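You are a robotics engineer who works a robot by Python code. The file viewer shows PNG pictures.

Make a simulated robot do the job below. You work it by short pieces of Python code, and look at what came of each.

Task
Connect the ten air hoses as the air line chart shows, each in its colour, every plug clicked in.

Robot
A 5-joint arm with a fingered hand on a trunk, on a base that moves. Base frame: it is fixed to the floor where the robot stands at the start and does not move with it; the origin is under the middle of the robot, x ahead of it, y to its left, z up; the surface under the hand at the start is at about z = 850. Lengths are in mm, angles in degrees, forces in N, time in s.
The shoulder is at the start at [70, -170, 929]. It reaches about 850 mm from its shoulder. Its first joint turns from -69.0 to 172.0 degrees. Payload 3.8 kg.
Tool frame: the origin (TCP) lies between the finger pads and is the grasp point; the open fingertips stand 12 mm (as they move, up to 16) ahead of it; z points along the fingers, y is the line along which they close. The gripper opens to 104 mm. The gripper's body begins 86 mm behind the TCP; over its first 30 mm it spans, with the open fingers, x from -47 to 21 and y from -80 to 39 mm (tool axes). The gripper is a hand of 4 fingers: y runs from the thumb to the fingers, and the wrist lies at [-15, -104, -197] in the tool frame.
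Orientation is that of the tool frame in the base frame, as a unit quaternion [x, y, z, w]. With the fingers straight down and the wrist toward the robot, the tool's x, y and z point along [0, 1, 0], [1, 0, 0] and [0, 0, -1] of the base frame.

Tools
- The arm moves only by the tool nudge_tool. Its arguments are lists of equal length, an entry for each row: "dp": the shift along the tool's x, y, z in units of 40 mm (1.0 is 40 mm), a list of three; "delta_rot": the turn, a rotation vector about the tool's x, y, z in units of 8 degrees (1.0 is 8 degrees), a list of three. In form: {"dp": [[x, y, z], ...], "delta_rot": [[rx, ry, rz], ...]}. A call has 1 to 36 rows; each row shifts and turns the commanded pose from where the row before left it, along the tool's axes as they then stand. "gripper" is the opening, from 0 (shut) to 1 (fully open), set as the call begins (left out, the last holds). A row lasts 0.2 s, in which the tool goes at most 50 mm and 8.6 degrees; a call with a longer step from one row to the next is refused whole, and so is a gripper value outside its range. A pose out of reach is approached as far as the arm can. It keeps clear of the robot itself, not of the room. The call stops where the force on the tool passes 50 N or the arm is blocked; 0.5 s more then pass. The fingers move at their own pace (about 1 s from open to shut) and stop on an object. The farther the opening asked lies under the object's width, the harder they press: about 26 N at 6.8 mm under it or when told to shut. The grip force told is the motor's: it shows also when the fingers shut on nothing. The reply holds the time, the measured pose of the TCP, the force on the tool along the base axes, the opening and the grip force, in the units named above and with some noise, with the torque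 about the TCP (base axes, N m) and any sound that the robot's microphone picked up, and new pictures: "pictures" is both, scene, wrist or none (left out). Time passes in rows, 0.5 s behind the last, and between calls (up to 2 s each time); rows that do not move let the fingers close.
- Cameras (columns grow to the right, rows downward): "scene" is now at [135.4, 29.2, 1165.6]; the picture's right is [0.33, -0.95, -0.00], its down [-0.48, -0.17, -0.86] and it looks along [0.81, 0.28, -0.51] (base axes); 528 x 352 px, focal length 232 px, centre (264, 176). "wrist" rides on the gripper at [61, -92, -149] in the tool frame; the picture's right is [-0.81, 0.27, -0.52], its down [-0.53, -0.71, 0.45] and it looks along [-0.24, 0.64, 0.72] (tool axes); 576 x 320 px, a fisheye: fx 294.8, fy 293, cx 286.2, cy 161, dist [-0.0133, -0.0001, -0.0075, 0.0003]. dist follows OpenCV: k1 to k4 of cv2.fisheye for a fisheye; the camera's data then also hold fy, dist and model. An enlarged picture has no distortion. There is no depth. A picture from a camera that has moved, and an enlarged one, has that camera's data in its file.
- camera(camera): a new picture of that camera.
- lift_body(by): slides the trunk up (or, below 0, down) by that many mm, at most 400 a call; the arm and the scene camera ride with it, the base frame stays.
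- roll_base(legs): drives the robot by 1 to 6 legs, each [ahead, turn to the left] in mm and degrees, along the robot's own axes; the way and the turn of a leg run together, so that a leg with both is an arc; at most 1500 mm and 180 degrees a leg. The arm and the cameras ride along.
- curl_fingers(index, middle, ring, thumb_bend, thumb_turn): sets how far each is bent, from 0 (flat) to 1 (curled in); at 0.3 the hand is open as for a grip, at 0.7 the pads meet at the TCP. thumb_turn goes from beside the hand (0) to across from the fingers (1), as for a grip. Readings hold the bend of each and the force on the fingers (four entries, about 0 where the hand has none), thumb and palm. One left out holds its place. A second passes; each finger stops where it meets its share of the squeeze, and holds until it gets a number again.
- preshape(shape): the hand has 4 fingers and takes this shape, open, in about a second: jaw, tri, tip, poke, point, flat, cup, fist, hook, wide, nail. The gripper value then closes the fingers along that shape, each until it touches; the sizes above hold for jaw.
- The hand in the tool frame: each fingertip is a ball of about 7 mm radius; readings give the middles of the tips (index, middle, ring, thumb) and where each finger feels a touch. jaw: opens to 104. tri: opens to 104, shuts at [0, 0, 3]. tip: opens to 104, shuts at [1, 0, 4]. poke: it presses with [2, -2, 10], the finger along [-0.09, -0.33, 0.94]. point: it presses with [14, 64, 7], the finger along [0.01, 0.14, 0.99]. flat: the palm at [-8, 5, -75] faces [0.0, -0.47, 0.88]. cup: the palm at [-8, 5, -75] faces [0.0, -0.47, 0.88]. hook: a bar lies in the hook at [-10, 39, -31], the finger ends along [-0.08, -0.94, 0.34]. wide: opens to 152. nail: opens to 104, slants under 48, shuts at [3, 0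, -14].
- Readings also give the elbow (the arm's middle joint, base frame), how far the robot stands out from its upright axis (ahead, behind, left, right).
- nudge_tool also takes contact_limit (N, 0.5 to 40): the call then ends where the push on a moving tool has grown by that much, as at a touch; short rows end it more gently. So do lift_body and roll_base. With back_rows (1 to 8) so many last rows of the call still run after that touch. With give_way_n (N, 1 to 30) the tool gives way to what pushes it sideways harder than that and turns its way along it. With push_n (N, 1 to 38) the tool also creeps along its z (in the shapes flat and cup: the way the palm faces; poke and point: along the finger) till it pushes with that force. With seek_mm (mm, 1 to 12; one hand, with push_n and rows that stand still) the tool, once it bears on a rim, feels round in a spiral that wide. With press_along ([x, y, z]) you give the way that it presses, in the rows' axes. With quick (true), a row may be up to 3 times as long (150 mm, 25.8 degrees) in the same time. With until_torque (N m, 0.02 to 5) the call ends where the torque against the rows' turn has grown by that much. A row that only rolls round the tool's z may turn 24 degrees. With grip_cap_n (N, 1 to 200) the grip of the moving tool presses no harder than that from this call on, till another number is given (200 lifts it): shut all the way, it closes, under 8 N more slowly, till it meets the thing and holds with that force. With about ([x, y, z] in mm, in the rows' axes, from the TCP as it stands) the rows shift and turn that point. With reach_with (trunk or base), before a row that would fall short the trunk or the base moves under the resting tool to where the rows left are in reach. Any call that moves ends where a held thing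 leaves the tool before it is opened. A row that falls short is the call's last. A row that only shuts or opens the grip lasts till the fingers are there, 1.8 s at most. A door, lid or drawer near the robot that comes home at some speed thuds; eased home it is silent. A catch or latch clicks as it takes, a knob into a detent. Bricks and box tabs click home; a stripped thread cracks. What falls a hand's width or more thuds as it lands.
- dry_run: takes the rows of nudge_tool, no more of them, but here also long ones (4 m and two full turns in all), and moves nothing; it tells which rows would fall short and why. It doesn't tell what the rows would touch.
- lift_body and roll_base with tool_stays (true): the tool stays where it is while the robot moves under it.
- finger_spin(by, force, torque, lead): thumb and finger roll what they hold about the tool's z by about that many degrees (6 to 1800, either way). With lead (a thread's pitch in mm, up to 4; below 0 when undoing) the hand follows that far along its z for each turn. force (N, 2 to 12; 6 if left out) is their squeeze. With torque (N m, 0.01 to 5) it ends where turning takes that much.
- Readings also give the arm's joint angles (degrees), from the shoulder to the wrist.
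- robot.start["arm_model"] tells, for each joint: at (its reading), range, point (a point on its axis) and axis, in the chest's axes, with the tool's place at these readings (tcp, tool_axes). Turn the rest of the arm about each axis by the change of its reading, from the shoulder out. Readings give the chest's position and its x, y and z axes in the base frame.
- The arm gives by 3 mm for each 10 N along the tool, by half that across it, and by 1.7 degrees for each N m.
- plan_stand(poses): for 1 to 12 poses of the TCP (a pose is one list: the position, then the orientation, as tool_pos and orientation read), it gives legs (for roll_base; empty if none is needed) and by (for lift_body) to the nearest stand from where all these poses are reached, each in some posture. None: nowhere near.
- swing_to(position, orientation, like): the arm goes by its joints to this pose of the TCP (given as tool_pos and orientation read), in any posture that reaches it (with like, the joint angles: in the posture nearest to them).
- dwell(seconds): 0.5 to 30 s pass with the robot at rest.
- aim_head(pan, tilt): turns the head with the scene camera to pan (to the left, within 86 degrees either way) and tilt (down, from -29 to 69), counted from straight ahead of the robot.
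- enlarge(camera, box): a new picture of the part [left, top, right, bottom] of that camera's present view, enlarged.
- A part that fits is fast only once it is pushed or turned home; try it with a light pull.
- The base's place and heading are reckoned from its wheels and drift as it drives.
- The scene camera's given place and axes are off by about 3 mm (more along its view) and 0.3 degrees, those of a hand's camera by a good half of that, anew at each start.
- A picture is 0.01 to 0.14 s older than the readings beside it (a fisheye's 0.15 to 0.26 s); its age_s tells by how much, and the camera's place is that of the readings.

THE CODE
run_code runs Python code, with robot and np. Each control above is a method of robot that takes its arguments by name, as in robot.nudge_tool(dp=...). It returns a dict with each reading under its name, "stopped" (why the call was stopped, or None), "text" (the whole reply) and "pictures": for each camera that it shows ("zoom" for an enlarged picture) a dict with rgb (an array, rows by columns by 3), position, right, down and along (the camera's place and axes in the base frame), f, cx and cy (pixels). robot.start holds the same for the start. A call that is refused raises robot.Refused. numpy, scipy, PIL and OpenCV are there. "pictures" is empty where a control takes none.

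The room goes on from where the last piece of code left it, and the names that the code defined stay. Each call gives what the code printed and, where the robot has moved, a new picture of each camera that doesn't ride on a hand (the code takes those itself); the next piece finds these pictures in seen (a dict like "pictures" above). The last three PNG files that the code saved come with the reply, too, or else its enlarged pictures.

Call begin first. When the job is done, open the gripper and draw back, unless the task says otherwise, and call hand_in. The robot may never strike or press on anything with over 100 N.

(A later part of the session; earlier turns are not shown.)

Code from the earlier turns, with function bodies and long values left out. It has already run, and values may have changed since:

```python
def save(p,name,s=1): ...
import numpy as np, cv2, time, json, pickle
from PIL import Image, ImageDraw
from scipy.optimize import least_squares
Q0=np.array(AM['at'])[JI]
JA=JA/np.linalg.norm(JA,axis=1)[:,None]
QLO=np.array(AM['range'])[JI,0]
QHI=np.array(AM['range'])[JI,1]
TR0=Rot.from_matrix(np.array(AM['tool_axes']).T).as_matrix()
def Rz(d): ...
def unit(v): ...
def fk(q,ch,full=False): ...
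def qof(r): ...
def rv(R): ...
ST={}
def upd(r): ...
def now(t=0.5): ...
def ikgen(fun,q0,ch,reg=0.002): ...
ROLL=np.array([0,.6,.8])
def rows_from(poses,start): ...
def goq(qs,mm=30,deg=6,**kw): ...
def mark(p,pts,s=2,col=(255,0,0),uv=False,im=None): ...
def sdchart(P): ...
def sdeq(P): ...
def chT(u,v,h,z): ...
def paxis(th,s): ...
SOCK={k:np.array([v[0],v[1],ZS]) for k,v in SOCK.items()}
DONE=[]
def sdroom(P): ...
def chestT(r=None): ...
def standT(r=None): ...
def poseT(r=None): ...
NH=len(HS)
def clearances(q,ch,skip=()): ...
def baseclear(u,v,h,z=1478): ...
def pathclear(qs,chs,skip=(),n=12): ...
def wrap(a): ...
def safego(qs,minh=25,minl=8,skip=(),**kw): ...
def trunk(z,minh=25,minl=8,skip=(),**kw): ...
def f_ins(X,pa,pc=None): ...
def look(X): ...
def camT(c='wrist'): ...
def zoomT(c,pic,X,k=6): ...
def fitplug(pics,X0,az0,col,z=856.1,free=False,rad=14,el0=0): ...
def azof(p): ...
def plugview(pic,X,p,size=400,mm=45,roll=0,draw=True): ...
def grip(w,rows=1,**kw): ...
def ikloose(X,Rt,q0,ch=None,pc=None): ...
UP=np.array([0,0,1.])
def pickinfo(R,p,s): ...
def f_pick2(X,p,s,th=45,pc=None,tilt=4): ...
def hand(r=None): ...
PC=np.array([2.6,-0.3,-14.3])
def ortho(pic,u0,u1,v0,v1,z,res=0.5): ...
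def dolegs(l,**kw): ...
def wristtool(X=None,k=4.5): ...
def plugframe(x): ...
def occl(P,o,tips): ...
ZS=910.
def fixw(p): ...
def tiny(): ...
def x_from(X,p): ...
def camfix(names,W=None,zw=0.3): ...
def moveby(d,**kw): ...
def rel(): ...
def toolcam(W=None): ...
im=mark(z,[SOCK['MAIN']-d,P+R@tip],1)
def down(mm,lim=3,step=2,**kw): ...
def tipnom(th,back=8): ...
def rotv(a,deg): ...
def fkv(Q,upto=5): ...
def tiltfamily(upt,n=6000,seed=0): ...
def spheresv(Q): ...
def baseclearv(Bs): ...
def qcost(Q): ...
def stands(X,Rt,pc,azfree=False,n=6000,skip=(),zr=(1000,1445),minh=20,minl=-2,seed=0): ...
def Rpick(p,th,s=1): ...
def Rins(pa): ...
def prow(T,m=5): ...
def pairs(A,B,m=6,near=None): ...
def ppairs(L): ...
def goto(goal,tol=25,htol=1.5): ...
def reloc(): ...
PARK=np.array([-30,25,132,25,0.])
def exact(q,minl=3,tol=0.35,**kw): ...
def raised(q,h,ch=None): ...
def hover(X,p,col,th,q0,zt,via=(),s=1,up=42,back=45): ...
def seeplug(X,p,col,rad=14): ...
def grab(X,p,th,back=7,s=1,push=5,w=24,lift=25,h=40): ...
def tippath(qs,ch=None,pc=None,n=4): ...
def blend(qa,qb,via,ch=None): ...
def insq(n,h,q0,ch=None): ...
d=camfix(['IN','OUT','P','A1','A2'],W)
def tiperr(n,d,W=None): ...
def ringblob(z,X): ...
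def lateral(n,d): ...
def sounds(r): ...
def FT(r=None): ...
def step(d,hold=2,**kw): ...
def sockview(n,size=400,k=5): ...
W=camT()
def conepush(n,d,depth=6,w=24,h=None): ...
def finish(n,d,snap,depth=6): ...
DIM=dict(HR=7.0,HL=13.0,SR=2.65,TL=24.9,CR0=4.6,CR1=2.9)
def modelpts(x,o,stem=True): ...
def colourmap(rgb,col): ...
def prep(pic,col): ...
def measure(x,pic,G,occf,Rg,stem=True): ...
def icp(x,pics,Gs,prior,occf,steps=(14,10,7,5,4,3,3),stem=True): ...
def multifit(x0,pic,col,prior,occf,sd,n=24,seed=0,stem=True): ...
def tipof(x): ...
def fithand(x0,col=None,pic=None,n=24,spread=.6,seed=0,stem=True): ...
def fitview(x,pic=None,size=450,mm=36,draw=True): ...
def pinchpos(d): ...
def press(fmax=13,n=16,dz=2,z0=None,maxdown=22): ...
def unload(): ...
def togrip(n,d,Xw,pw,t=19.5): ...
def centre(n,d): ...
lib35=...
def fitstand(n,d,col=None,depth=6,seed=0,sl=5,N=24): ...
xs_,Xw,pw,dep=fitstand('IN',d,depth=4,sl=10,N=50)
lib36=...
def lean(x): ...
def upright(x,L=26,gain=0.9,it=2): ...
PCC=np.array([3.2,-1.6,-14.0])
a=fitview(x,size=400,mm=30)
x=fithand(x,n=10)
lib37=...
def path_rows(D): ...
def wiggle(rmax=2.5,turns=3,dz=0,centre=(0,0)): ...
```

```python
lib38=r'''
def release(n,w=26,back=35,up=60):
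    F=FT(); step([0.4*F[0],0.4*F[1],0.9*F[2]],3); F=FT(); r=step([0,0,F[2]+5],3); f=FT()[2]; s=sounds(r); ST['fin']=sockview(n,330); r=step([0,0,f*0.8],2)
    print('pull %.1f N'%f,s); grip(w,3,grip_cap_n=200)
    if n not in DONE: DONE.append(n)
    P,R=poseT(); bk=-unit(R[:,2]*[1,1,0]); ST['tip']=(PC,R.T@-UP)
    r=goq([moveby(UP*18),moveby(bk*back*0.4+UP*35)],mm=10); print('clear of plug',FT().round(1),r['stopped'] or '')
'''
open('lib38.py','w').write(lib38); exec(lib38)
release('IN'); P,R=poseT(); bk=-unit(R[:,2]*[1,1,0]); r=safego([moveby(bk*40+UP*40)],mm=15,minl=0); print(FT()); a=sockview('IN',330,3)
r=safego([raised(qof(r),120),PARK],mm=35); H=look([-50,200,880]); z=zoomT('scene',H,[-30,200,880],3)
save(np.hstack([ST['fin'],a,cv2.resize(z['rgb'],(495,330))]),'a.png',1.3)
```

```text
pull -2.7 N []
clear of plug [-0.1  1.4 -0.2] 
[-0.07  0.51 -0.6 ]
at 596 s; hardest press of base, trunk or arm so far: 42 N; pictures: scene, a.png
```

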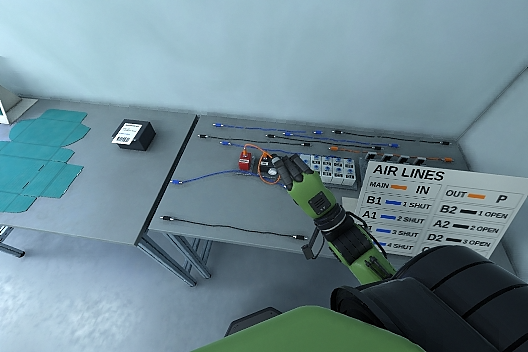

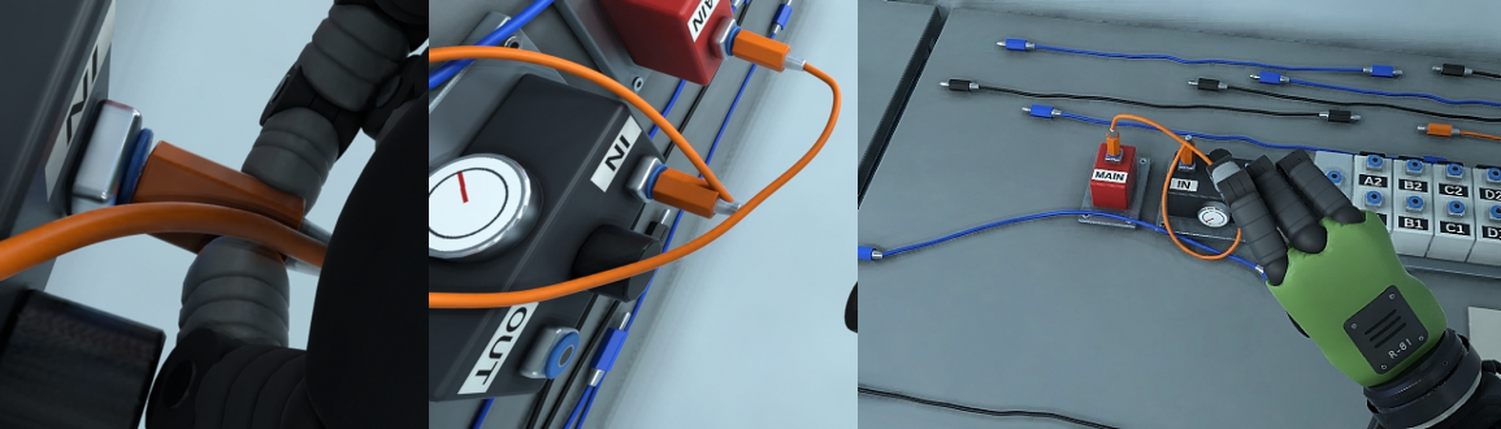

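```python
lib39=r'''
def tiltfamily(upt,n=6000,seed=0):
    rng=np.random.default_rng(seed); Q=np.zeros((n,5)); Q[:,:3]=rng.uniform([-60,-15,20],[115,80,125],(n,3))
    R3=fkv(Q,3)[3]; g=R3[:,2,:]; rt=TR0.T@JA[4]; e=rt@upt; a=JA[3]; r0=JA[4]; r1=np.cross(a,r0)
    A=g@r0; B=g@r1; M=np.hypot(A,B); ok=M>abs(e); out=[]
    for sg in (1,-1):
        q4=wrap(Q0[3]+np.degrees(np.arctan2(B,A)+sg*np.arccos(np.clip(e/M,-1,1)))); Qs=Q.copy(); Qs[:,3]=q4; Qs=Qs[ok&(np.abs(q4)<108)]
        g4=fkv(Qs,4)[3][:,2,:]; w=TR0@upt; wp=w-r0*(w@r0); Qs[:,4]=wrap(Q0[4]+np.degrees(np.arctan2(g4@np.cross(r0,wp),g4@wp))); out.append(Qs[np.abs(Qs[:,4])<166])
    return np.vstack(out)
def sdplugs(P,skip=()):
    d=np.full(len(P),999.)
    for n in DONE:
        if n in skip: continue
        s=SOCK[n]; rr=np.hypot(P[:,0]-s[0],P[:,1]-s[1])
        d=np.minimum(d,np.minimum(np.hypot(np.maximum(0,rr-7),np.maximum(0,P[:,2]-(ZS+26.5))),np.hypot(np.maximum(0,rr-3.7),np.maximum(0,P[:,2]-(ZS+37)))))
    return d
def tipnom(th,back=8): return PC+[0,-1.2,0]+paxis(th,1)*(25+back)
def azview(B):
    s=''
    for a in range(-180,180,15):
        k=(B[:,13]>=a)&(B[:,13]<a+15)
        if k.any(): s+=f' {a+7}:{B[k,10].max():.0f}/{B[k,12].min():.1f}'
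    return s
'''
open('lib39.py','w').write(lib39); exec(lib39)
D0=list(DONE); CAND={}
order=['C1','4S','D1','3S','A1','2S','B1','1S','C2','4O','D2','3O','A2','2O','B2','1O','P','OUT']
t0=time.time()
for n in order:
    B=stands(SOCK[n]-12*UP,Rins(paxis(69,1)),tipnom(69),True,n=60000 if n[0] in '1234' else 15000,zr=(1000,1475),minl=-12); CAND[n]=B
    print(n,len(B),azview(B)); DONE.append(n)
DONE[:]=D0; print(time.time()-t0); tiny()
```

```text
C1 1749  -113:15/1.2 -98:16/0.4 -83:8/0.2 -68:26/0.0 -53:26/0.0 -38:26/0.0 -23:26/0.0 -8:26/0.5 97:5/1.9 112:5/0.6 127:6/0.4 142:12/0.7
4S 34  -128:11/1.0 -113:6/1.6 -98:5/3.6
D1 1114  -128:-10/10.6 -113:-7/8.3 -98:-1/2.9 -83:5/0.6 -68:12/0.0 -53:18/0.0 -38:15/0.0 -23:6/0.7 97:5/1.9 112:5/0.6 127:6/0.4 142:7/0.8
3S 21  -128:11/1.0 -113:10/1.5 -98:12/3.6 97:-11/13.2 112:-5/7.9 127:4/3.5
A1 2830  -98:19/2.3 -83:4/2.2 -68:26/0.0 -53:26/0.0 -38:26/0.0 -23:26/0.0 -8:26/0.0 7:26/0.0 22:26/2.1 97:-4/6.4 112:-3/4.0 127:3/1.3 142:4/1.7 157:1/3.2
2S 58  -128:23/3.0 -113:17/1.8 -98:5/4.9 -83:-4/9.6 97:-11/13.1 112:0/3.1 127:6/1.6
B1 2342  -113:-9/9.8 -98:-3/5.4 -83:5/1.0 -68:12/0.0 -53:18/0.0 -38:15/0.0 -23:6/0.4 -8:-2/3.3 7:-3/4.8 97:-5/6.8 112:-3/4.0 127:3/1.3 142:4/1.9
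1S 523  -128:22/2.4 -113:20/1.5 -98:5/1.9 -83:-1/5.0 -68:2/3.1 -53:8/2.3 97:-11/13.1 112:2/1.9 127:6/0.9 142:5/1.8
C2 1520  -113:25/1.4 -98:20/0.3 -83:13/0.1 -68:7/0.3 -53:0/2.1 -38:-4/4.7 -23:-8/7.2 -8:-7/6.8 82:-4/8.3 97:-4/7.8 112:0/2.3 127:3/1.2 142:3/2.1
4O 107  -143:26/3.2 -128:26/0.9 -113:24/0.6 -98:6/1.0 -83:5/2.9 -68:-4/10.9
D2 1018  -128:-10/11.5 -113:-8/8.4 -98:-1/3.0 -83:5/0.9 -68:5/1.0 -53:0/2.8 -38:-4/4.8 -23:-9/9.7 82:-4/7.9 97:-4/7.5 112:1/1.9 127:5/1.2 142:11/1.2
3O 170  -128:23/0.9 -113:23/0.5 -98:18/0.8 -83:11/3.4 -68:12/5.2 97:-7/8.6 112:-2/4.2
A2 2312  -98:26/1.2 -83:23/1.3 -68:0/3.2 -53:4/1.6 -38:-3/3.8 -23:-5/5.3 -8:-6/6.1 7:-0/2.5 22:0/4.0 82:-4/7.8 97:-4/7.4 112:-3/4.2 127:3/1.3 142:3/2.5
2O 271  -128:22/1.0 -113:26/0.6 -98:25/1.1 -83:4/6.3 -68:3/6.4 82:-7/9.9 97:-6/8.7 112:-2/4.0 127:3/2.4
B2 2014  -98:-1/3.2 -83:3/1.8 -68:3/1.6 -53:0/2.4 -38:-4/4.7 -23:-8/7.0 -8:-6/6.7 7:-4/6.2 82:-4/8.2 97:-4/7.8 112:-3/4.4 127:3/1.3 142:3/2.5
1O 597  -128:22/2.0 -113:26/0.8 -98:23/1.0 -83:-3/6.6 -68:-1/5.9 -53:3/3.2 -38:-3/6.5 82:-6/9.6 97:-7/10.7 112:-2/3.7 127:5/1.3 142:5/1.4
P 3022  -98:9/1.7 -83:6/1.9 -68:11/0.2 -53:26/0.0 -38:26/0.0 -23:24/0.0 -8:14/0.0 7:4/0.7 22:-4/4.6 37:-6/9.5 97:-5/8.2 112:-9/9.3 127:-3/4.2 142:-4/5.2
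OUT 3760  -98:0/5.2 -83:-7/8.4 -68:-2/3.3 -53:4/1.0 -38:3/1.3 -23:-3/4.0 -8:7/0.2 7:8/0.1 22:7/0.2 37:7/0.2 52:7/0.2 67:7/1.1 82:7/3.0 97:-3/6.5 112:-4/5.2 127:3/1.4 142:4/1.9
121.6455328464508
at 596 s; hardest press of base, trunk or arm so far: 42 N; pictures: t.png
```

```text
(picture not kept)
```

```python
for n in ('4S','3S','2S','1S','4O','1O','C2','D2','B2'):
    B=CAND[n]; k=B[:,10]>2; print(n); prow(B[k],3)
tiny()
```

```text
4S
stand [-377, 39, 37, 1462] q [3, 41, 27, -98, 60] hard 54 low 8 base 46 cost 0.97 az -131
stand [-375, 40, 37, 1462] q [3, 41, 27, -98, 60] hard 54 low 9 base 45 cost 0.98 az -131
stand [-349, 92, 32, 1448] q [-2, 43, 34, -98, 57] hard 43 low 8 base 34 cost 1.59 az -130
3S
stand [-377, 102, 37, 1462] q [3, 41, 27, -98, 60] hard 54 low 8 base 46 cost 0.97 az -131
stand [-375, 104, 37, 1462] q [3, 41, 27, -98, 60] hard 54 low 9 base 45 cost 0.98 az -131
stand [-421, 101, 44, 1469] q [-6, 42, 32, -91, 59] hard 36 low 6 base 63 cost 1.51 az -115
2S
stand [-543, -247, 65, 1309] q [-58, 73, 57, 93, -45] hard 40 low 4 base 48 cost 1.64 az 125
stand [-432, 135, 47, 1473] q [0, 41, 21, -89, 59] hard 55 low 17 base 33 cost 1.79 az -118
stand [-545, -276, 69, 1296] q [-60, 75, 56, 96, -47] hard 52 low 5 base 26 cost 2.45 az 132
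1S
stand [-533, -231, 82, 1340] q [-59, 59, 45, 99, -50] hard 47 low 6 base 54 cost 0.89 az 129
stand [-532, -244, 66, 1302] q [-57, 78, 66, 86, -43] hard 58 low 6 base 43 cost 0.93 az 130
stand [-542, -228, 66, 1310] q [-56, 74, 62, 87, -43] hard 48 low 5 base 62 cost 0.95 az 126
4O
stand [-394, 53, 43, 1440] q [-4, 45, 32, -92, 55] hard 47 low 16 base 45 cost 0.59 az -116
stand [-440, -39, 54, 1469] q [-6, 42, 32, -91, 59] hard 47 low 6 base 58 cost 0.91 az -106
stand [-394, 86, 41, 1410] q [2, 49, 25, -91, 51] hard 48 low 26 base 51 cost 0.94 az -121
1O
stand [-451, 81, 55, 1461] q [3, 41, 29, -100, 60] hard 56 low 26 base 65 cost 0.79 az -112
stand [-476, 93, 57, 1453] q [-1, 43, 30, -96, 58] hard 51 low 24 base 85 cost 0.80 az -106
stand [-467, 57, 58, 1462] q [3, 41, 27, -98, 60] hard 55 low 26 base 72 cost 0.93 az -109
C2
stand [-648, 265, 56, 1277] q [-1, 63, 43, -91, 35] hard 136 low 12 base 67 cost 0.08 az -86
stand [-652, 228, 59, 1302] q [-4, 61, 44, -91, 38] hard 125 low 11 base 94 cost 0.11 az -83
stand [-637, 287, 56, 1304] q [-3, 61, 38, -86, 37] hard 156 low 12 base 44 cost 0.15 az -85
D2
stand [-588, 218, 59, 1384] q [-14, 54, 47, -87, 48] hard 91 low 4 base 51 cost 0.91 az -81
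stand [-654, 269, 56, 1317] q [-10, 61, 40, -75, 38] hard 118 low 5 base 69 cost 0.95 az -75
stand [-537, 170, 64, 1439] q [-19, 47, 50, -91, 57] hard 80 low 4 base 53 cost 0.95 az -81
B2
stand [-515, -226, 84, 1332] q [-45, 66, 52, 84, -35] hard 60 low 2 base 48 cost 1.33 az 128
stand [-493, -88, 72, 1319] q [-55, 72, 60, 87, -42] hard 78 low 3 base 63 cost 1.40 az 128
stand [-527, -163, 83, 1324] q [-48, 66, 46, 92, -38] hard 50 low 3 base 73 cost 1.44 az 128
at 596 s; hardest press of base, trunk or arm so far: 42 N; pictures: t.png
```

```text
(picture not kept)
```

```python
lib40=r'''
def pickset(st,th=69,n=120000,zr=(1150,1445),minh=35):
    """all picks from a stand: rows u,v,az(p),trunk,q(5),hard,low,cost"""
    Rt=Rpick([0,1,0],th); Q=tiltfamily(Rt[2],n); P,R,C,r=spheresv(Q); Pp=P+R@PC; z=858-Pp[:,2]; k=(z>zr[0])&(z<zr[1]); Q,R,C,Pp,z=Q[k],R[k],C[k],Pp[k],z[k]
    Rh=Rz(st[2]); c=np.c_[np.tile(st[:2],(len(Q),1)),z]; X=c+Pp@Rh.T; k=(X[:,0]>-290)&(X[:,0]<270)&(X[:,1]<530)&(sdeq(X)>25)&(baseclearv(np.c_[c[:,:2],np.full(len(c),st[2]),z])>15)
    Q,R,C,X,c,z=Q[k],R[k],C[k],X[k],c[k],z[k]; Cw=(c[:,None]+C@Rh.T).reshape(-1,3); m=len(Q); p=(R@paxis(th,1))@Rh.T
    hard=(np.minimum(sdchart(Cw),sdroom(Cw)).reshape(m,-1)-r).min(1); low=(np.minimum(sdeq(Cw),sdplugs(Cw)).reshape(m,-1)-r).min(1)
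    T=np.c_[X[:,:2],np.degrees(np.arctan2(p[:,1],p[:,0])),z,Q,hard,low,qcost(Q)]; return T[(hard>minh)&(low>8)&(T[:,11]<1.5)]
def pickmap(T,us=range(240,-300,-60),vs=range(420,-200,-60)):
    print('   u\\v '+''.join(f'{v:>11d}' for v in vs))
    for u in us:
        s=f'{u:6d} '
        for v in vs:
            k=(abs(T[:,0]-u)<30)&(abs(T[:,1]-v)<30); s+=(f'{T[k,2].min():6.0f}..{T[k,2].max():<3.0f}' if k.any() else ' '*11)
        print(s)
'''
open('lib40.py','w').write(lib40); exec(lib40)
for st_ in ([-380,60,38],[-430,135,46]):
    T=pickset(np.array(st_,float)); print(st_,len(T)); pickmap(T[T[:,2]>-20])
tiny()
```

```text
[-380, 60, 38] 2733
   u\v         420        360        300        240        180        120         60          0        -60       -120       -180
   240                                                                                                        61..69     50..63 
   180    107..117   102..111    95..105    94..99                                                 58..114    50..126    43..126
   120    112..124   106..118   100..113   100..102                                     91..96     61..120    51..134   109..109
    60    117..124   113..115   110..112                                                                                        
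     0                                                                                                                          
   -60                                                                                                                          
  -120                                     109..110   104..108   102..105   102..103                                            
  -180                                                104..104    99..104    98..103                                            
  -240                                                           100..100    98..101                                            
[-430, 135, 46] 6043
   u\v         420        360        300        240        180        120         60          0        -60       -120       -180
   240                                      62..62                                                 56..66     48..60     43..64 
   180     93..103    86..98     72..92     60..88     58..61                66..120    54..128    45..137    41..141    38..136
   120     97..108    89..103    78..97     70..89                78..110    64..130    54..138    42..145    40..148           
    60    102..114                                               114..116                                                       
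     0    109..123   109..115                                                                                                   
   -60    115..128   114..121              108..108                                                                             
  -120    119..125   115..123   110..117   108..112   107..113   108..115                                                       
  -180               117..119   113..117   110..113   109..113   111..117   114..115                                            
  -240                                     109..113   106..111   108..113
at 596 s; hardest press of base, trunk or arm so far: 42 N; pictures: t.png
```

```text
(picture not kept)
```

```python
lib41=r'''
def findplug(X0,az0,col,rad=18,k=6):
    H=look(X0); z=zoomT('scene',H,X0,k); X,p,sc=fitplug(z,[X0[0],X0[1],856.1],az0,col,rad=rad); ST['pv']=plugview(z,X,p,300,60); print('head sees',X[:2].round(1),'az %.0f score %.0f'%(azof(p),sc)); return X,p,sc
def insstands(n,th=69,N=20000,minl=3):
    return stands(SOCK[n]-12*UP,Rins(paxis(th,1)),tipnom(th),True,n=N,zr=(1000,1475),minl=minl,skip=[n])
'''
open('lib41.py','w').write(lib41); exec(lib41)
X,p,sc=findplug(np.array([-150,512,856.]),100,'b',rad=26); save(ST['pv'],'a.png')
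A=stands(X+2*UP,Rpick(p,70),PC,n=30000,zr=(1050,1440)); B=insstands('C1',N=40000); print(len(A),len(B)); ppairs(pairs(A,B,4,standT()))
```

```text
head sees [-111.2  531. ] az 91 score 133
4126 4557
0.09 stand [-721, 234, 60, 1318] q [11, 24, 85, -62, 69] hard 295 low 6 base 141 cost 0.00 az 25
     stand [-722, 234, 61, 1341] q [-21, 61, 53, -76, 45] hard 124 low 26 base 142 cost 0.00 az -62
0.09 stand [-718, 218, 61, 1293] q [13, 24, 88, -67, 68] hard 284 low 6 base 140 cost 0.00 az 25
     stand [-722, 217, 60, 1333] q [-21, 61, 58, -79, 44] hard 112 low 26 base 136 cost 0.00 az -62
0.09 stand [-751, 156, 65, 1293] q [22, 26, 73, -62, 69] hard 296 low 6 base 82 cost 0.00 az 25
     stand [-756, 152, 65, 1310] q [-11, 62, 49, -82, 39] hard 112 low 23 base 75 cost 0.00 az -64
0.10 stand [-718, 249, 59, 1333] q [9, 24, 85, -60, 69] hard 301 low 6 base 129 cost 0.00 az 25
     stand [-714, 256, 60, 1348] q [-32, 63, 59, -70, 51] hard 118 low 26 base 121 cost 0.00 az -55
at 597 s; hardest press of base, trunk or arm so far: 42 N; pictures: scene, a.png
```

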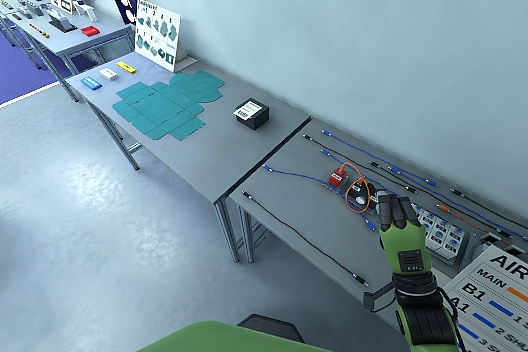

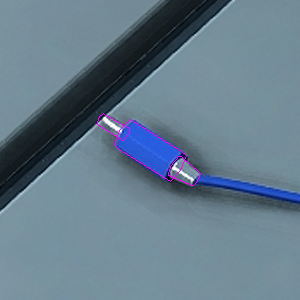

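```python
goto([-721,234,60]); ST['col']='b'
X,p=hover(X,p,'b',70,[11,24,85,-62,69],1318)
save(np.hstack([cv2.resize(camT()['rgb'],(648,360)),ST['pv']]),'a.png')
```

```text
base plan ([[-60.0, 0.0], [0.0, 58.2], [178.8, 0.0], [0.0, -25.8]], 68, 205)
stand [-725.5  232.7   61.2 1403.8] None
at [-720.7  232.4   60.4 1403.8]
pick q [ 11.  25.  85. -62.  69.] {'th': 70.1, 'yaw': -0.1, 'tilt': 0.0}
plug [-114.11  529.56  856.1 ] az 89.6 score 175 off [-0.41 -1.86 -0.09]
at 614 s; hardest press of base, trunk or arm so far: 42 N; pictures: scene, a.png
```

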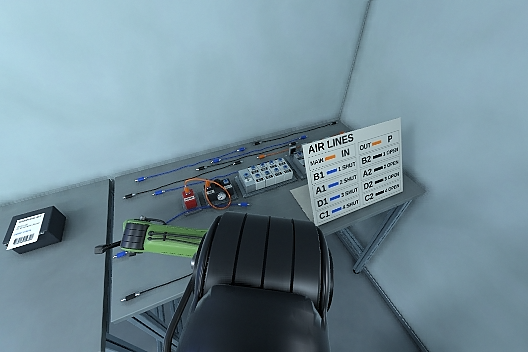

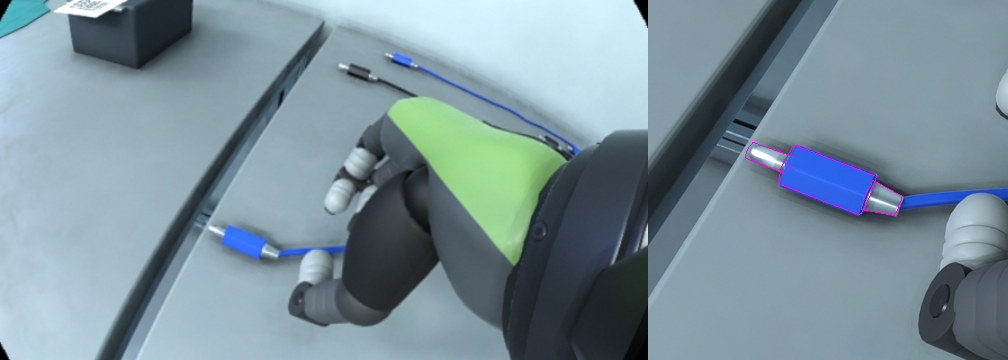

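```python
lib42=r'''
def chain(pts,q0=None,Rt=None,ch=None):
    ch=ch or chestT(); q=qof(ST['r']) if q0 is None else np.array(q0,float); Rt=fk(q,ch)[1] if Rt is None else Rt; out=[]
    for X in pts:
        X=np.array(X,float); qp=q.copy()
        s=least_squares(lambda y: np.r_[(lambda P,R: np.r_[P+R@PC-X,15*np.radians(rv(R@Rt.T))])(*fk(y,ch)),0.05*(y-qp),0.5*max(0,abs(y[3])-100),0.5*max(0,28-y[2]),0.5*max(0,-14-y[1]),0.5*max(0,y[1]-76),0.5*max(0,y[2]-128)],np.clip(q,QLO+3,QHI-3),bounds=(QLO+2,QHI-2)); q=s.x; out.append(q)
    return out
def pinch(): P,R=poseT(); return P+R@PC
def held():
    r=ST['r']; ok=r['finger forces'][0]>3 and r['finger forces'][4]>3 and r['width']>3
    if not ok: hand(); raise Exception('not holding')
'''
open('lib42.py','w').write(lib42); exec(lib42)
x0=grab(X,p,70); held(); x=fithand(x0); a=fitview(x,size=352,mm=34)
r=trunk(1415); P0=pinch()
qs=chain([P0+[-10,-60,120],[-150,380,1180],[-200,260,1330],[-225,220,1385]]); print(np.round(qs).tolist(),tippath([qof(ST['r'])]+qs,n=1))
r=safego(qs,mm=22,deg=5); held(); r=now(1.5); hand()
H=look([-225,220,1050]); save(np.hstack([a,H['rgb'],cv2.resize(camT()['rgb'],(634,352))]),'a.png')
```

```text
above [-1.5  0.9 12.7] {'th': 69.6, 'yaw': 0.6, 'tilt': -0.3}
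down [-0.   0.8  1.7] [0.0, 0.0, 0.1, 0.1, 1.1, 0.0] [None, None, None, [-1.8, -22.7, -7.2]]
w 9.9 ff 5.9 [8.7, 0.0, 0.1, 0.0, 9.1, 0.0] tips [4.4, 11.3, -13.8] [3.0, -14.4, -16.5] touch [[1.3, 7.2, -11.9], None, None, [2.4, -8.9, -12.8]] F [-0.49, -0.44, 4.82] 
w 7.9 ff 26.0 [23.1, 0.0, 0.0, 0.1, 22.7, 0.0] tips [3.1, 9.0, -14.2] [2.8, -12.9, -15.5] touch [[3.2, 6.1, -11.9], None, None, [1.5, -9.0, -12.9]] F [0.3, 0.49, 5.9] 
w 6.4 ff 26.1 [21.5, 0.1, 0.0, 0.1, 20.1, 0.0] tips [3.1, 9.0, -14.2] [2.2, -13.0, -14.9] touch [[2.1, 4.4, -11.5], None, None, [2.2, -8.7, -11.8]] F [0.24, 0.26, -0.12] 
inhand th=-69.6 yaw=-2.0 roll=12 tip=[31.2 -2.9 -1.4] (+-0.7) score=0.46 axis-mid=[-0.8  0.2  2.2] grip at -6.5
[[1.0, 38.0, 113.0, -82.0, 80.0], [-11.0, 61.0, 138.0, -102.0, 100.0], [-15.0, 85.0, 142.0, -113.0, -14.0], [-8.0, 89.0, 142.0, -113.0, -24.0]] [[-124, 464, 1067], [-150, 381, 1180], [-113, 293, 1302], [-104, 304, 1361]]
w 5.7 ff 12.5 [12.3, 0.0, 0.0, 0.0, 11.7, 0.0] tips [5.5, 8.8, -12.9] [2.8, -13.5, -14.8] touch [[3.5, 5.1, -8.9], None, None, [5.4, -7.9, -11.4]] F [0.0, 0.03, -0.2]
at 637 s; hardest press of base, trunk or arm so far: 42 N; pictures: scene, a.png
```

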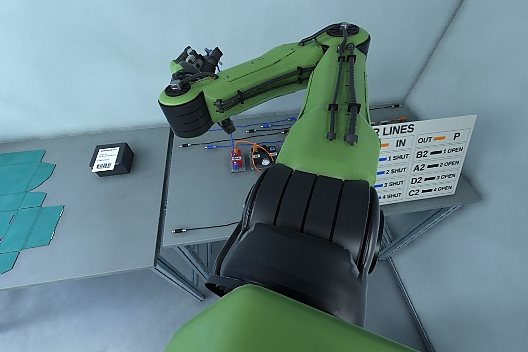

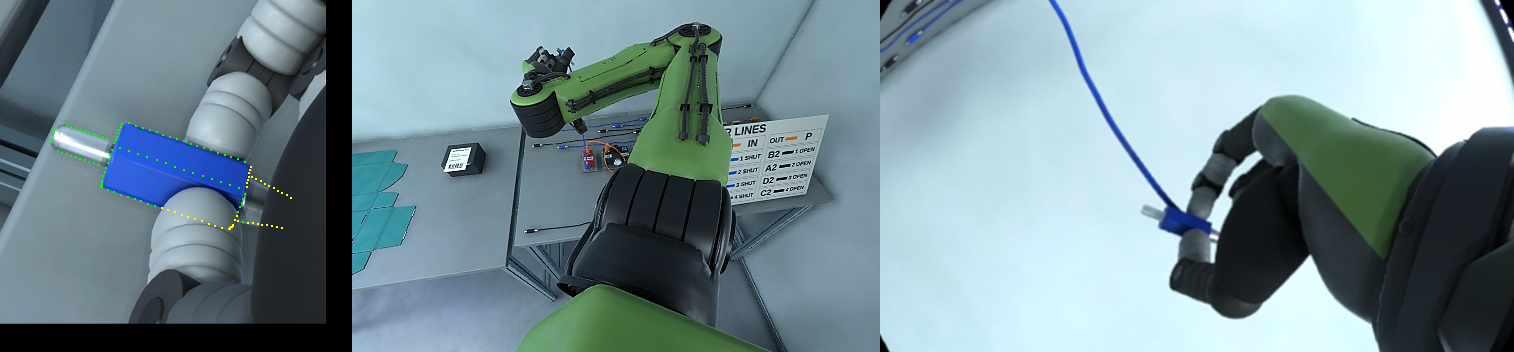

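```python
x=fithand(x,spread=1); a=fitview(x,size=352,mm=34)
r=trunk(1470); r=dolegs([0,-100,0]); held(); ch=chestT(); print(pinch())
def ikpos(X,q0,ch=None,w=(.1,.05,.1,.05,.2)):
    ch=ch or chestT(); q0=np.array(q0,float)
    s=least_squares(lambda y: np.r_[(lambda P,R:P+R@PC-X)(*fk(y,ch)),np.array(w)*(y-q0),0.5*max(0,abs(y[3])-100),0.5*max(0,28-y[2]),0.5*max(0,-14-y[1]),0.5*max(0,y[1]-76),0.5*max(0,y[2]-128)],np.clip(q0,QLO+3,QHI-3),bounds=(QLO+2,QHI-2)); return s.x
qh=ikpos(np.array([-235,410,1400.]),[10,25,125,-30,30]); qm=ikpos(np.array([-190,330,1430.]),(qof(ST['r'])+qh)/2)
print(qm,qh,tippath([qof(ST['r']),qm,qh],n=3))
save(a,'a.png')
```

```text
inhand th=-79.0 yaw=-4.6 roll=10 tip=[33.8 -4.4 -5.3] (+-0.0) score=0.44 axis-mid=[-0.5  0.4  2.6] grip at -5.9
legs [[-100.0, 0.0]] stand [-769.5  147.1   60.5 1469.5] 
[-153.89  218.71 1415.11]
[  29.09   51.53  142.   -111.44   -1.08] [ -2.27  82.   142.   -59.06  32.09] [[-158, 236, 1406], [-168, 276, 1408], [-188, 331, 1430], [-177, 350, 1437], [-191, 382, 1429], [-230, 417, 1399]]
at 641 s; hardest press of base, trunk or arm so far: 42 N; pictures: scene, a.png
```

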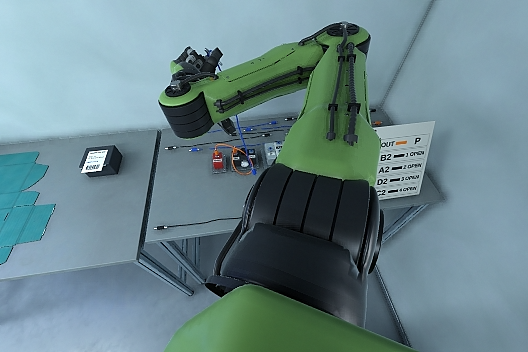

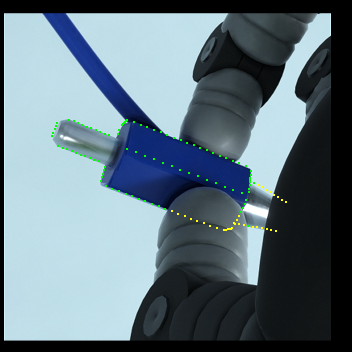

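```python
def ikpos(X,q0,ch=None,w=(.1,.05,.1,.03,.2)):
    ch=ch or chestT(); q0=np.array(q0,float); lo=np.array([-58,-14,28,-103,-165]); hi=np.array([150,80,134,103,165.])
    s=least_squares(lambda y: np.r_[(lambda P,R:P+R@PC-X)(*fk(y,ch)),np.array(w)*(y-q0)],np.clip(q0,lo+.1,hi-.1),bounds=(lo,hi)); return s.x
qh=ikpos(np.array([-235,410,1390.]),[0,70,125,-20,0]); qm=ikpos(np.array([-160,320,1410.]),(qof(ST['r'])+qh)/2)
print(qm,qh,tippath([qof(ST['r']),qm,qh],n=3))
assert np.linalg.norm(fk(qh,ch)[0]-[-235,410,1390])<40
r=safego([qm,qh],mm=15,deg=4); held(); r=now(3); P=pinch(); print(P)
H=look([P[0],P[1],1000]); im=mark(H,[[P[0],P[1],z] for z in (850,900,950)],1.5); W=camT(); save(np.hstack([np.array(im),cv2.resize(W['rgb'],(950,528))]),'a.png',0.8)
```

```text
[  24.32   53.06  134.   -103.    -28.39] [ -6.16  80.   134.   -37.21 -21.53] [[-144, 237, 1403], [-141, 274, 1398], [-145, 327, 1408], [-137, 359, 1420], [-161, 403, 1414], [-216, 441, 1383]]
Traceback (most recent call last):
  File "code104", line 7, in <module>
    assert np.linalg.norm(fk(qh,ch)[0]-[-235,410,1390])<40
           ^^^^^^^^^^^^^^^^^^^^^^^^^^^^^^^^^^^^^^^^^^^^^^^
AssertionError
at 641 s; hardest press of base, trunk or arm so far: 42 N; pictures: none, as the robot has not moved
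```

```python
qh=ikpos(np.array([-235,410,1390.]),[-20,65,120,25,0]); qm=ikpos(np.array([-150,350,1410.]),[0,70,125,-40,-20])
print(qm,qh,tippath([qof(ST['r']),qm,qh],n=3))
assert np.linalg.norm(fk(qh,ch)[0]-[-235,410,1390])<40
r=safego([qm,qh],mm=15,deg=4); held(); r=now(3); P=pinch(); print(P)
H=look([P[0],P[1],1000]); im=mark(H,[[P[0],P[1],z] for z in (850,900,950)],1.5); W=camT(); save(np.hstack([np.array(im),cv2.resize(W['rgb'],(950,528))]),'a.png',0.8)
```

```text
[ 24.93  51.11 134.   -98.84 -19.89] [-4.3  80.   93.92 61.17 -0.3 ] [[-145, 243, 1400], [-143, 288, 1395], [-150, 350, 1410], [-112, 438, 1443], [-156, 474, 1430], [-235, 410, 1390]]
[-236.87  408.63 1391.29]
at 658 s; hardest press of base, trunk or arm so far: 42 N; pictures: scene, a.png
```

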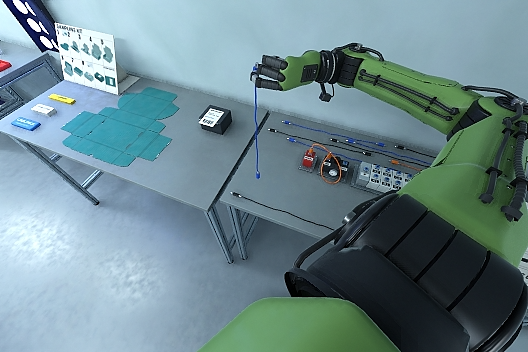

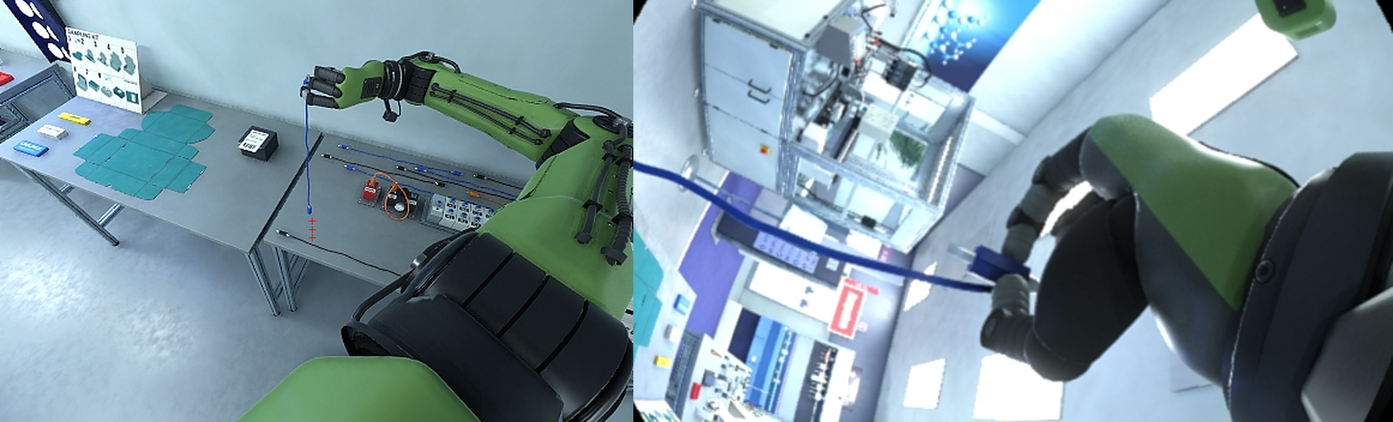

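```python
lib43=r'''
def insopts(n,st=None,zs=range(1150,1480,40),seeds=([-15,60,50,-80,40],[20,30,60,-40,-40],[0,41,28,-95,59]),h=-12,verbose=True):
    st=standT() if st is None else st; tip,pa=ST['tip']; out=[]
    for z in zs:
        ch=chT(*st[:3],z)
        for s0 in seeds:
            q,e=ikgen(f_ins(SOCK[n]+h*UP,pa,pc=tip),s0,ch)
            if e>0.5: continue
            a,b=clearances(q,ch,[n]); rr=fk(q,ch)[1]@ROLL; bc=baseclear(*st[:3],z).min()
            c=qcost(q)[0]+(0.05*max(0,55-a.min()))**2+(0.15*max(0,10-b[2:NH].min()))**2+(0.03*max(0,60-b[NH:].min()))**2+(0.1*max(0,30-bc))**2
            if not any(o[1]==z and np.abs(o[2]-q).max()<2 for o in out): out.append((c,z,q,a.min(),b[2:NH].min(),azof(rr)))
    out.sort(key=lambda a:a[0])
    if verbose:
        for o in out[:3]: print('cost %.2f z %d'%o[:2],o[2].round(),'hard %.0f low %.0f az %.0f'%o[3:])
    return out
def via(qa,qb,pts,ch=None):
    ch=ch or chestT(); n=len(pts); out=[]
    for i,X in enumerate(pts):
        t=(i+1)/(n+1); out.append(ikpos(np.array(X,float),np.array(qa)*(1-t)+np.array(qb)*t,ch,w=(.05,.05,.05,.2,.3)))
    return out+[np.array(qb)]
'''
open('lib43.py','w').write(lib43); exec(lib43)
x=fithand(x,spread=0.8); ST['tip']=tipof(x); o=insopts('C1'); zt=o[0][1]+87; q=o[0][2]
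ch=chT(*standT()[:3],1375); q=insq('C1',75,q,ch); qa=qof(ST['r'])
qs=via(qa,q,[[-222,365,1265],[-195,290,1205],[-150,180,1135],[-85,40,1075]],ch); print(zt,np.round(qs).tolist(),tippath([qa]+qs,ch,n=2),pathclear([qa]+qs,ch)); tiny()
```

```text
inhand th=-86.0 yaw=-4.5 roll=8 tip=[33.8 -3.3 -7. ] (+-0.0) score=0.45 axis-mid=[-0.3  0.9  5.3] grip at -4.9
cost 2.57 z 1190 [-35.  79.  78. -92.  43.] hard 72 low 1 az -47
cost 3.09 z 1230 [-65.  91.  83. -82.  72.] hard 75 low 1 az -28
cost 3.69 z 1150 [-22.  78.  73. -99.  31.] hard 68 low 1 az -58
Traceback (most recent call last):
  File "code106", line 25, in <module>
    ch=chT(*standT()[:3],1375); q=insq('C1',75,q,ch); qa=qof(ST['r'])
                                  ~~~~^^^^^^^^^^^^^^
AssertionError: 38.06578567348047
at 658 s; hardest press of base, trunk or arm so far: 42 N; pictures: 886_zoom.png
```

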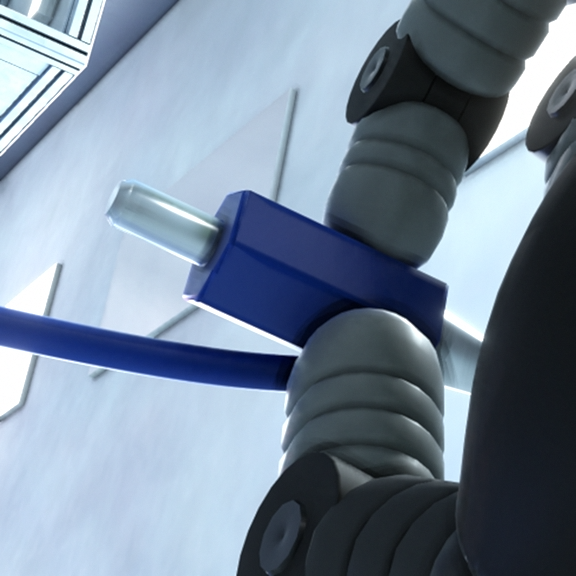

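```python
r=now(); hand(); tip,pa=ST['tip']
B=stands(SOCK['C1']-12*UP,Rins(pa),tip,True,n=40000,zr=(1000,1400),minl=-3,skip=['C1']); st=standT()
B[:,12]+=0.15*np.linalg.norm((B[:,:3]-st[:3])*[1/100,1/100,1/20],axis=1); B=B[np.argsort(B[:,12])]; prow(B,6); print(azview(B))
q=B[0,4:9]; print(clearances(q,chT(*B[0,:4]))[1][:NH].round()); tiny()
```

```text
w 5.6 ff 12.0 [13.0, 0.1, 0.0, 0.1, 11.8, 0.0] tips [5.5, 8.8, -12.9] [3.3, -12.5, -15.7] touch [[3.5, 4.8, -8.5], None, None, [4.5, -8.0, -11.7]] F [0.22, -0.11, -0.45] 
stand [-764, 173, 78, 1292] q [-50, 63, 55, -75, 61] hard 120 low 1 base 77 cost 2.15 az -45
stand [-733, 145, 78, 1305] q [-49, 63, 64, -85, 60] hard 109 low 1 base 94 cost 2.15 az -47
stand [-747, 126, 78, 1297] q [-46, 64, 63, -85, 57] hard 104 low 1 base 75 cost 2.15 az -47
stand [-770, 160, 74, 1275] q [-47, 68, 61, -80, 57] hard 113 low 1 base 66 cost 2.16 az -45
stand [-717, 192, 72, 1293] q [-54, 66, 70, -86, 63] hard 110 low 1 base 128 cost 2.18 az -47
stand [-726, 209, 78, 1310] q [-53, 60, 58, -78, 65] hard 122 low 1 base 129 cost 2.18 az -48
 -68:1/3.7 -53:1/2.2 -38:1/2.2 -23:1/2.5 -8:1/2.5 142:1/7.6
[24. 21. 26. 27. 25. 23. 19. 21. 22. 14. 15. 37. 36. 56. 53. 58. 57. 50. 22. 21. 36.  1. 41.]
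at 659 s; hardest press of base, trunk or arm so far: 42 N; pictures: scene, t.png
```

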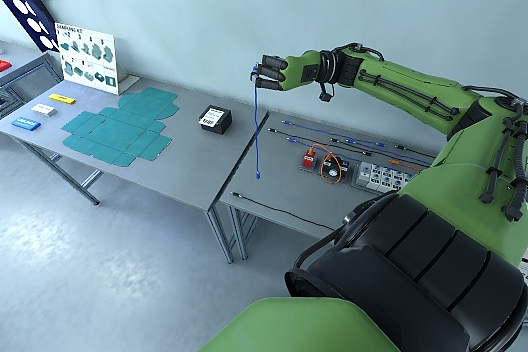

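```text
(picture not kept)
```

```python
lib44=r'''
def pickopts(X,p,th,st=None,zs=range(1100,1450,40),seeds=([11,24,85,-62,69],[-10,60,70,-80,-10],[25,-5,90,-85,-7],[0,30,60,-60,0]),verbose=True,s=1):
    st=standT() if st is None else st; out=[]
    for z in zs:
        ch=chT(*st[:3],z)
        for s0 in seeds:
            q,e=ikgen(f_pick2(X+2*UP,p,s,th=th,tilt=0),s0,ch); R=fk(q,ch)[1]
            if e>0.9 or R[2,2]>-0.5: continue
            a,b=clearances(q,ch); bc=baseclear(*st[:3],z).min()
            c=(5*e)**2+qcost(q)[0]+(0.05*max(0,55-a.min()))**2+(0.3*max(0,2-b[2:NH].min()))**2+(0.03*max(0,60-b[NH:].min()))**2+(0.1*max(0,30-bc))**2
            if not any(o[1]==z and np.abs(o[2]-q).max()<2 for o in out): out.append((c,z,q,a.min(),pickinfo(R,p,s)))
    out.sort(key=lambda a:a[0])
    if verbose:
        for o in out[:2]: print('cost %.2f z %d'%o[:2],o[2].round(),'hard %.0f'%o[3],o[4])
    return out
'''
open('lib44.py','w').write(lib44); exec(lib44)
Xd=np.array([-150,30,856.])
for az in (10,30,50,70): print(az); o=pickopts(Xd,Rz(az)@[1,0,0],70)
tiny()
```

```text
10
30
50
70
cost 5.60 z 1420 [-43.  54.  80. -31. 126.] hard 72 {'th': 75.4, 'yaw': -0.7, 'tilt': -1.8}
cost 6.39 z 1380 [-53.  65.  89. -37. 140.] hard 75 {'th': 76.3, 'yaw': -1.4, 'tilt': -1.3}
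at 659 s; hardest press of base, trunk or arm so far: 42 N; pictures: t.png
```

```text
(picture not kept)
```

```python
r=safego(ikpos(np.array([-195,440,1385.]),qof(ST['r'])),mm=12); r=trunk(1385); ch=chestT(); qa=qof(ST['r']); print(pinch())
qe=ikpos(np.array([-185,10,885.]),[-43,54,80,-31,126],w=(.05,.05,.05,.2,.3)); P,R=fk(qe,ch); print(qe,R@ST['tip'][1],clearances(qe,ch)[1][:NH].min())
qs=via(qa,qe,[[-195,410,1265],[-193,340,1215],[-190,240,1140],[-188,130,1040],[-186,50,950]],ch); print(np.round(qs).tolist(),tippath([qa]+qs,ch,n=1),pathclear([qa]+qs,ch))
r=safego(qs,mm=18,deg=5); held(); r=upd(robot.lift_body(by=-22,contact_limit=2.5)); print(pinch()); r=grip(24,3); r=upd(robot.lift_body(by=100))
r=safego([raised(qof(r),100),PARK],mm=40); H=look([-200,250,860]); save(zoomT('scene',H,[-170,230,860],2.3),'a.png',1.5)
```

```text
[-196.12  439.38 1304.55]
[-58.    67.72 100.8  -57.35 125.19] [ 0.13  0.97 -0.18] 25.62248682161669
[[-7.0, 80.0, 91.0, 51.0, 22.0], [-14.0, 80.0, 79.0, 70.0, 46.0], [-27.0, 80.0, 66.0, 83.0, 69.0], [-46.0, 80.0, 128.0, -96.0, 79.0], [-58.0, 76.0, 114.0, -78.0, 102.0], [-58.0, 68.0, 101.0, -57.0, 125.0]] [[-195, 411, 1265], [-193, 341, 1215], [-190, 241, 1139], [-188, 130, 1039], [-186, 50, 949], [-185, 10, 884]] (np.float64(78.2), np.float64(25.6), np.float64(154.8))
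[-183.73   10.81  866.63]
at 693 s; hardest press of base, trunk or arm so far: 42 N; pictures: scene, a.png
```

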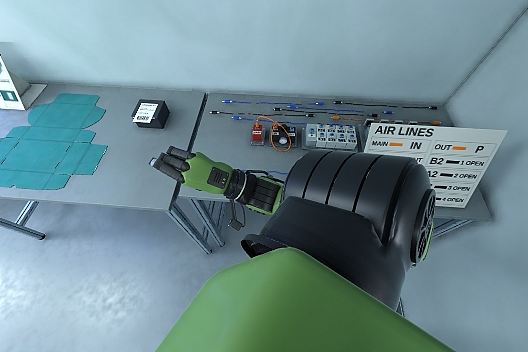

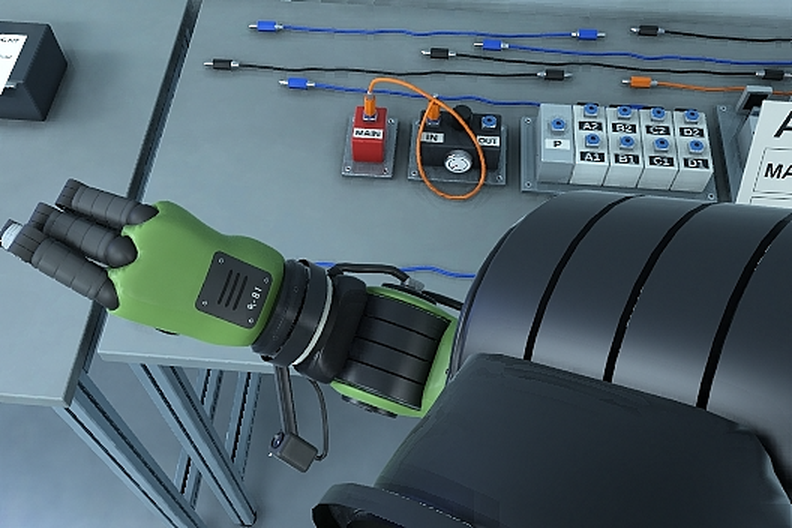

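```python
lib45=r'''
def topview(pic,u0=-320,u1=120,v0=-150,v1=560,z=856,res=1.0,grid=True):
    a,ok=ortho(pic,u0,u1,v0,v1,z,res); a=np.ascontiguousarray(a*ok[...,None]).astype(np.uint8); im=Image.fromarray(a); d=ImageDraw.Draw(im)
    for u in range(int(np.ceil(u0/100))*100,int(u1),100):
        for v in range(int(np.ceil(v0/100))*100,int(v1),100):
            x,y=(v1-v)/res,(u1-u)/res; d.line([x-3,y,x+3,y],fill=(255,255,0)); d.line([x,y-3,x,y+3],fill=(255,255,0))
        d.text((1,(u1-u)/res-5),str(u),fill=(255,255,0))
    for v in range(int(np.ceil(v0/100))*100,int(v1),100): d.text(((v1-v)/res-8,1),str(v),fill=(255,255,0))
    return np.array(im)
'''
open('lib45.py','w').write(lib45); exec(lib45)
st=standT(); o=pickopts(np.array([-195,400,856.]),[0,1,0],70)
ch=chestT(); q=ikloose(np.array([-200,300,1060.]),Rpick([0,1,0],70),[0,30,100,-70,70]); r=safego(q,mm=40); r=now(); W=camT(); save(np.hstack([topview(W),cv2.resize(W['rgb'],(792,440))]),'a.png')
```

```text
cost 0.13 z 1340 [ -0.  27.  93. -60.  75.] hard 228 {'th': 69.6, 'yaw': 0.4, 'tilt': -0.3}
cost 0.51 z 1300 [  1.  29. 100. -69.  76.] hard 206 {'th': 70.9, 'yaw': -0.9, 'tilt': 0.6}
at 699 s; hardest press of base, trunk or arm so far: 42 N; pictures: scene, a.png
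```

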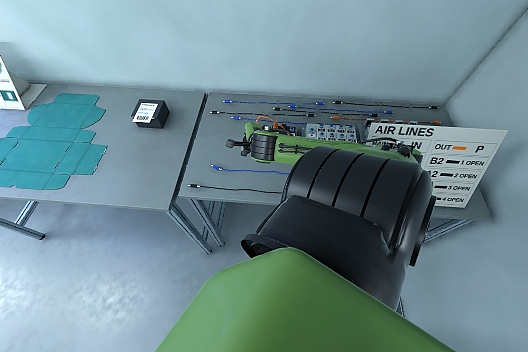

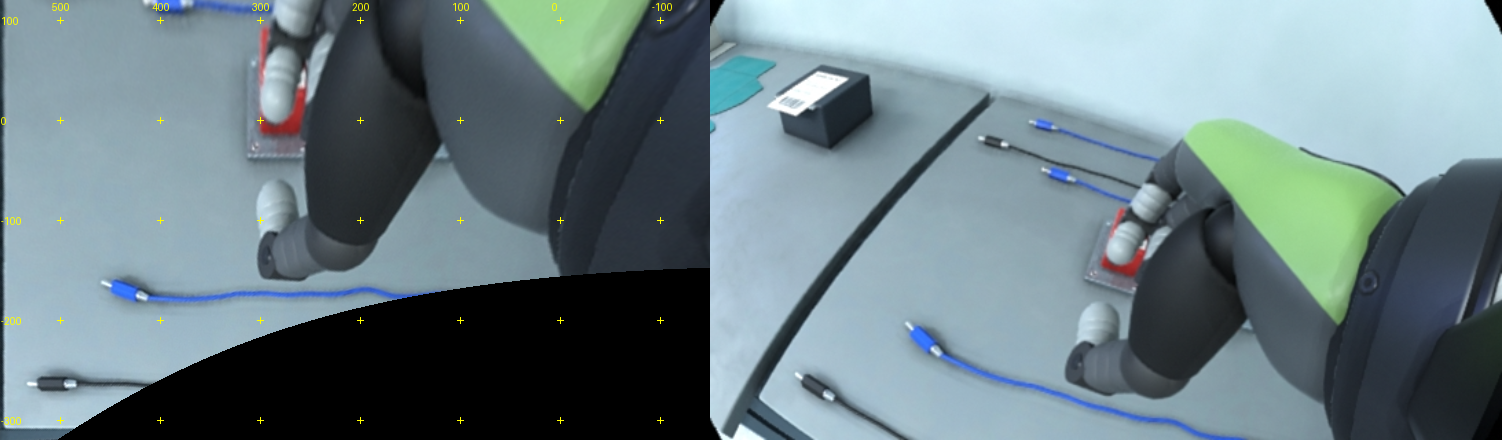

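```python
X,p=seeplug(np.array([-170,435,856.]),Rz(72)@[1,0,0],'b'); o=pickopts(X,p,70)
A=stands(X+2*UP,Rpick(p,70),PC,n=30000,zr=(1050,1440)); BC1=insstands('C1',N=40000); ppairs(pairs(A,BC1,4,standT())); tiny()
```

```text
plug [-170.76  433.93  856.1 ] az 70.1 score 179 off [ 1.33 -0.31  2.32]
cost 9.36 z 1140 [  20.   30.  110. -101.   82.] hard 211 {'th': 67.0, 'yaw': 3.2, 'tilt': -2.1}
cost 9.50 z 1100 [  25.   30.  112. -108.   80.] hard 222 {'th': 67.2, 'yaw': 2.5, 'tilt': -1.5}
0.08 stand [-745, 249, 74, 1345] q [-25, 47, 103, -71, 124] hard 240 low 6 base 133 cost 0.00 az 5
     stand [-747, 248, 74, 1346] q [-59, 62, 54, -50, 74] hard 108 low 26 base 130 cost 0.00 az -39
0.09 stand [-805, 191, 70, 1330] q [-3, 39, 89, -70, 104] hard 266 low 6 base 51 cost 0.00 az 5
     stand [-802, 197, 70, 1328] q [-38, 66, 47, -51, 55] hard 105 low 26 base 57 cost 0.02 az -39
0.09 stand [-733, 186, 72, 1284] q [-11, 41, 109, -86, 111] hard 196 low 6 base 111 cost 0.00 az 5
     stand [-734, 184, 72, 1372] q [-45, 61, 58, -63, 63] hard 104 low 26 base 109 cost 0.00 az -43
0.09 stand [-766, 140, 77, 1322] q [-6, 41, 93, -77, 112] hard 226 low 6 base 62 cost 0.00 az 5
     stand [-779, 140, 77, 1353] q [-50, 63, 55, -56, 66] hard 91 low 26 base 50 cost 0.00 az -34
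at 699 s; hardest press of base, trunk or arm so far: 42 N; pictures: t.png
```

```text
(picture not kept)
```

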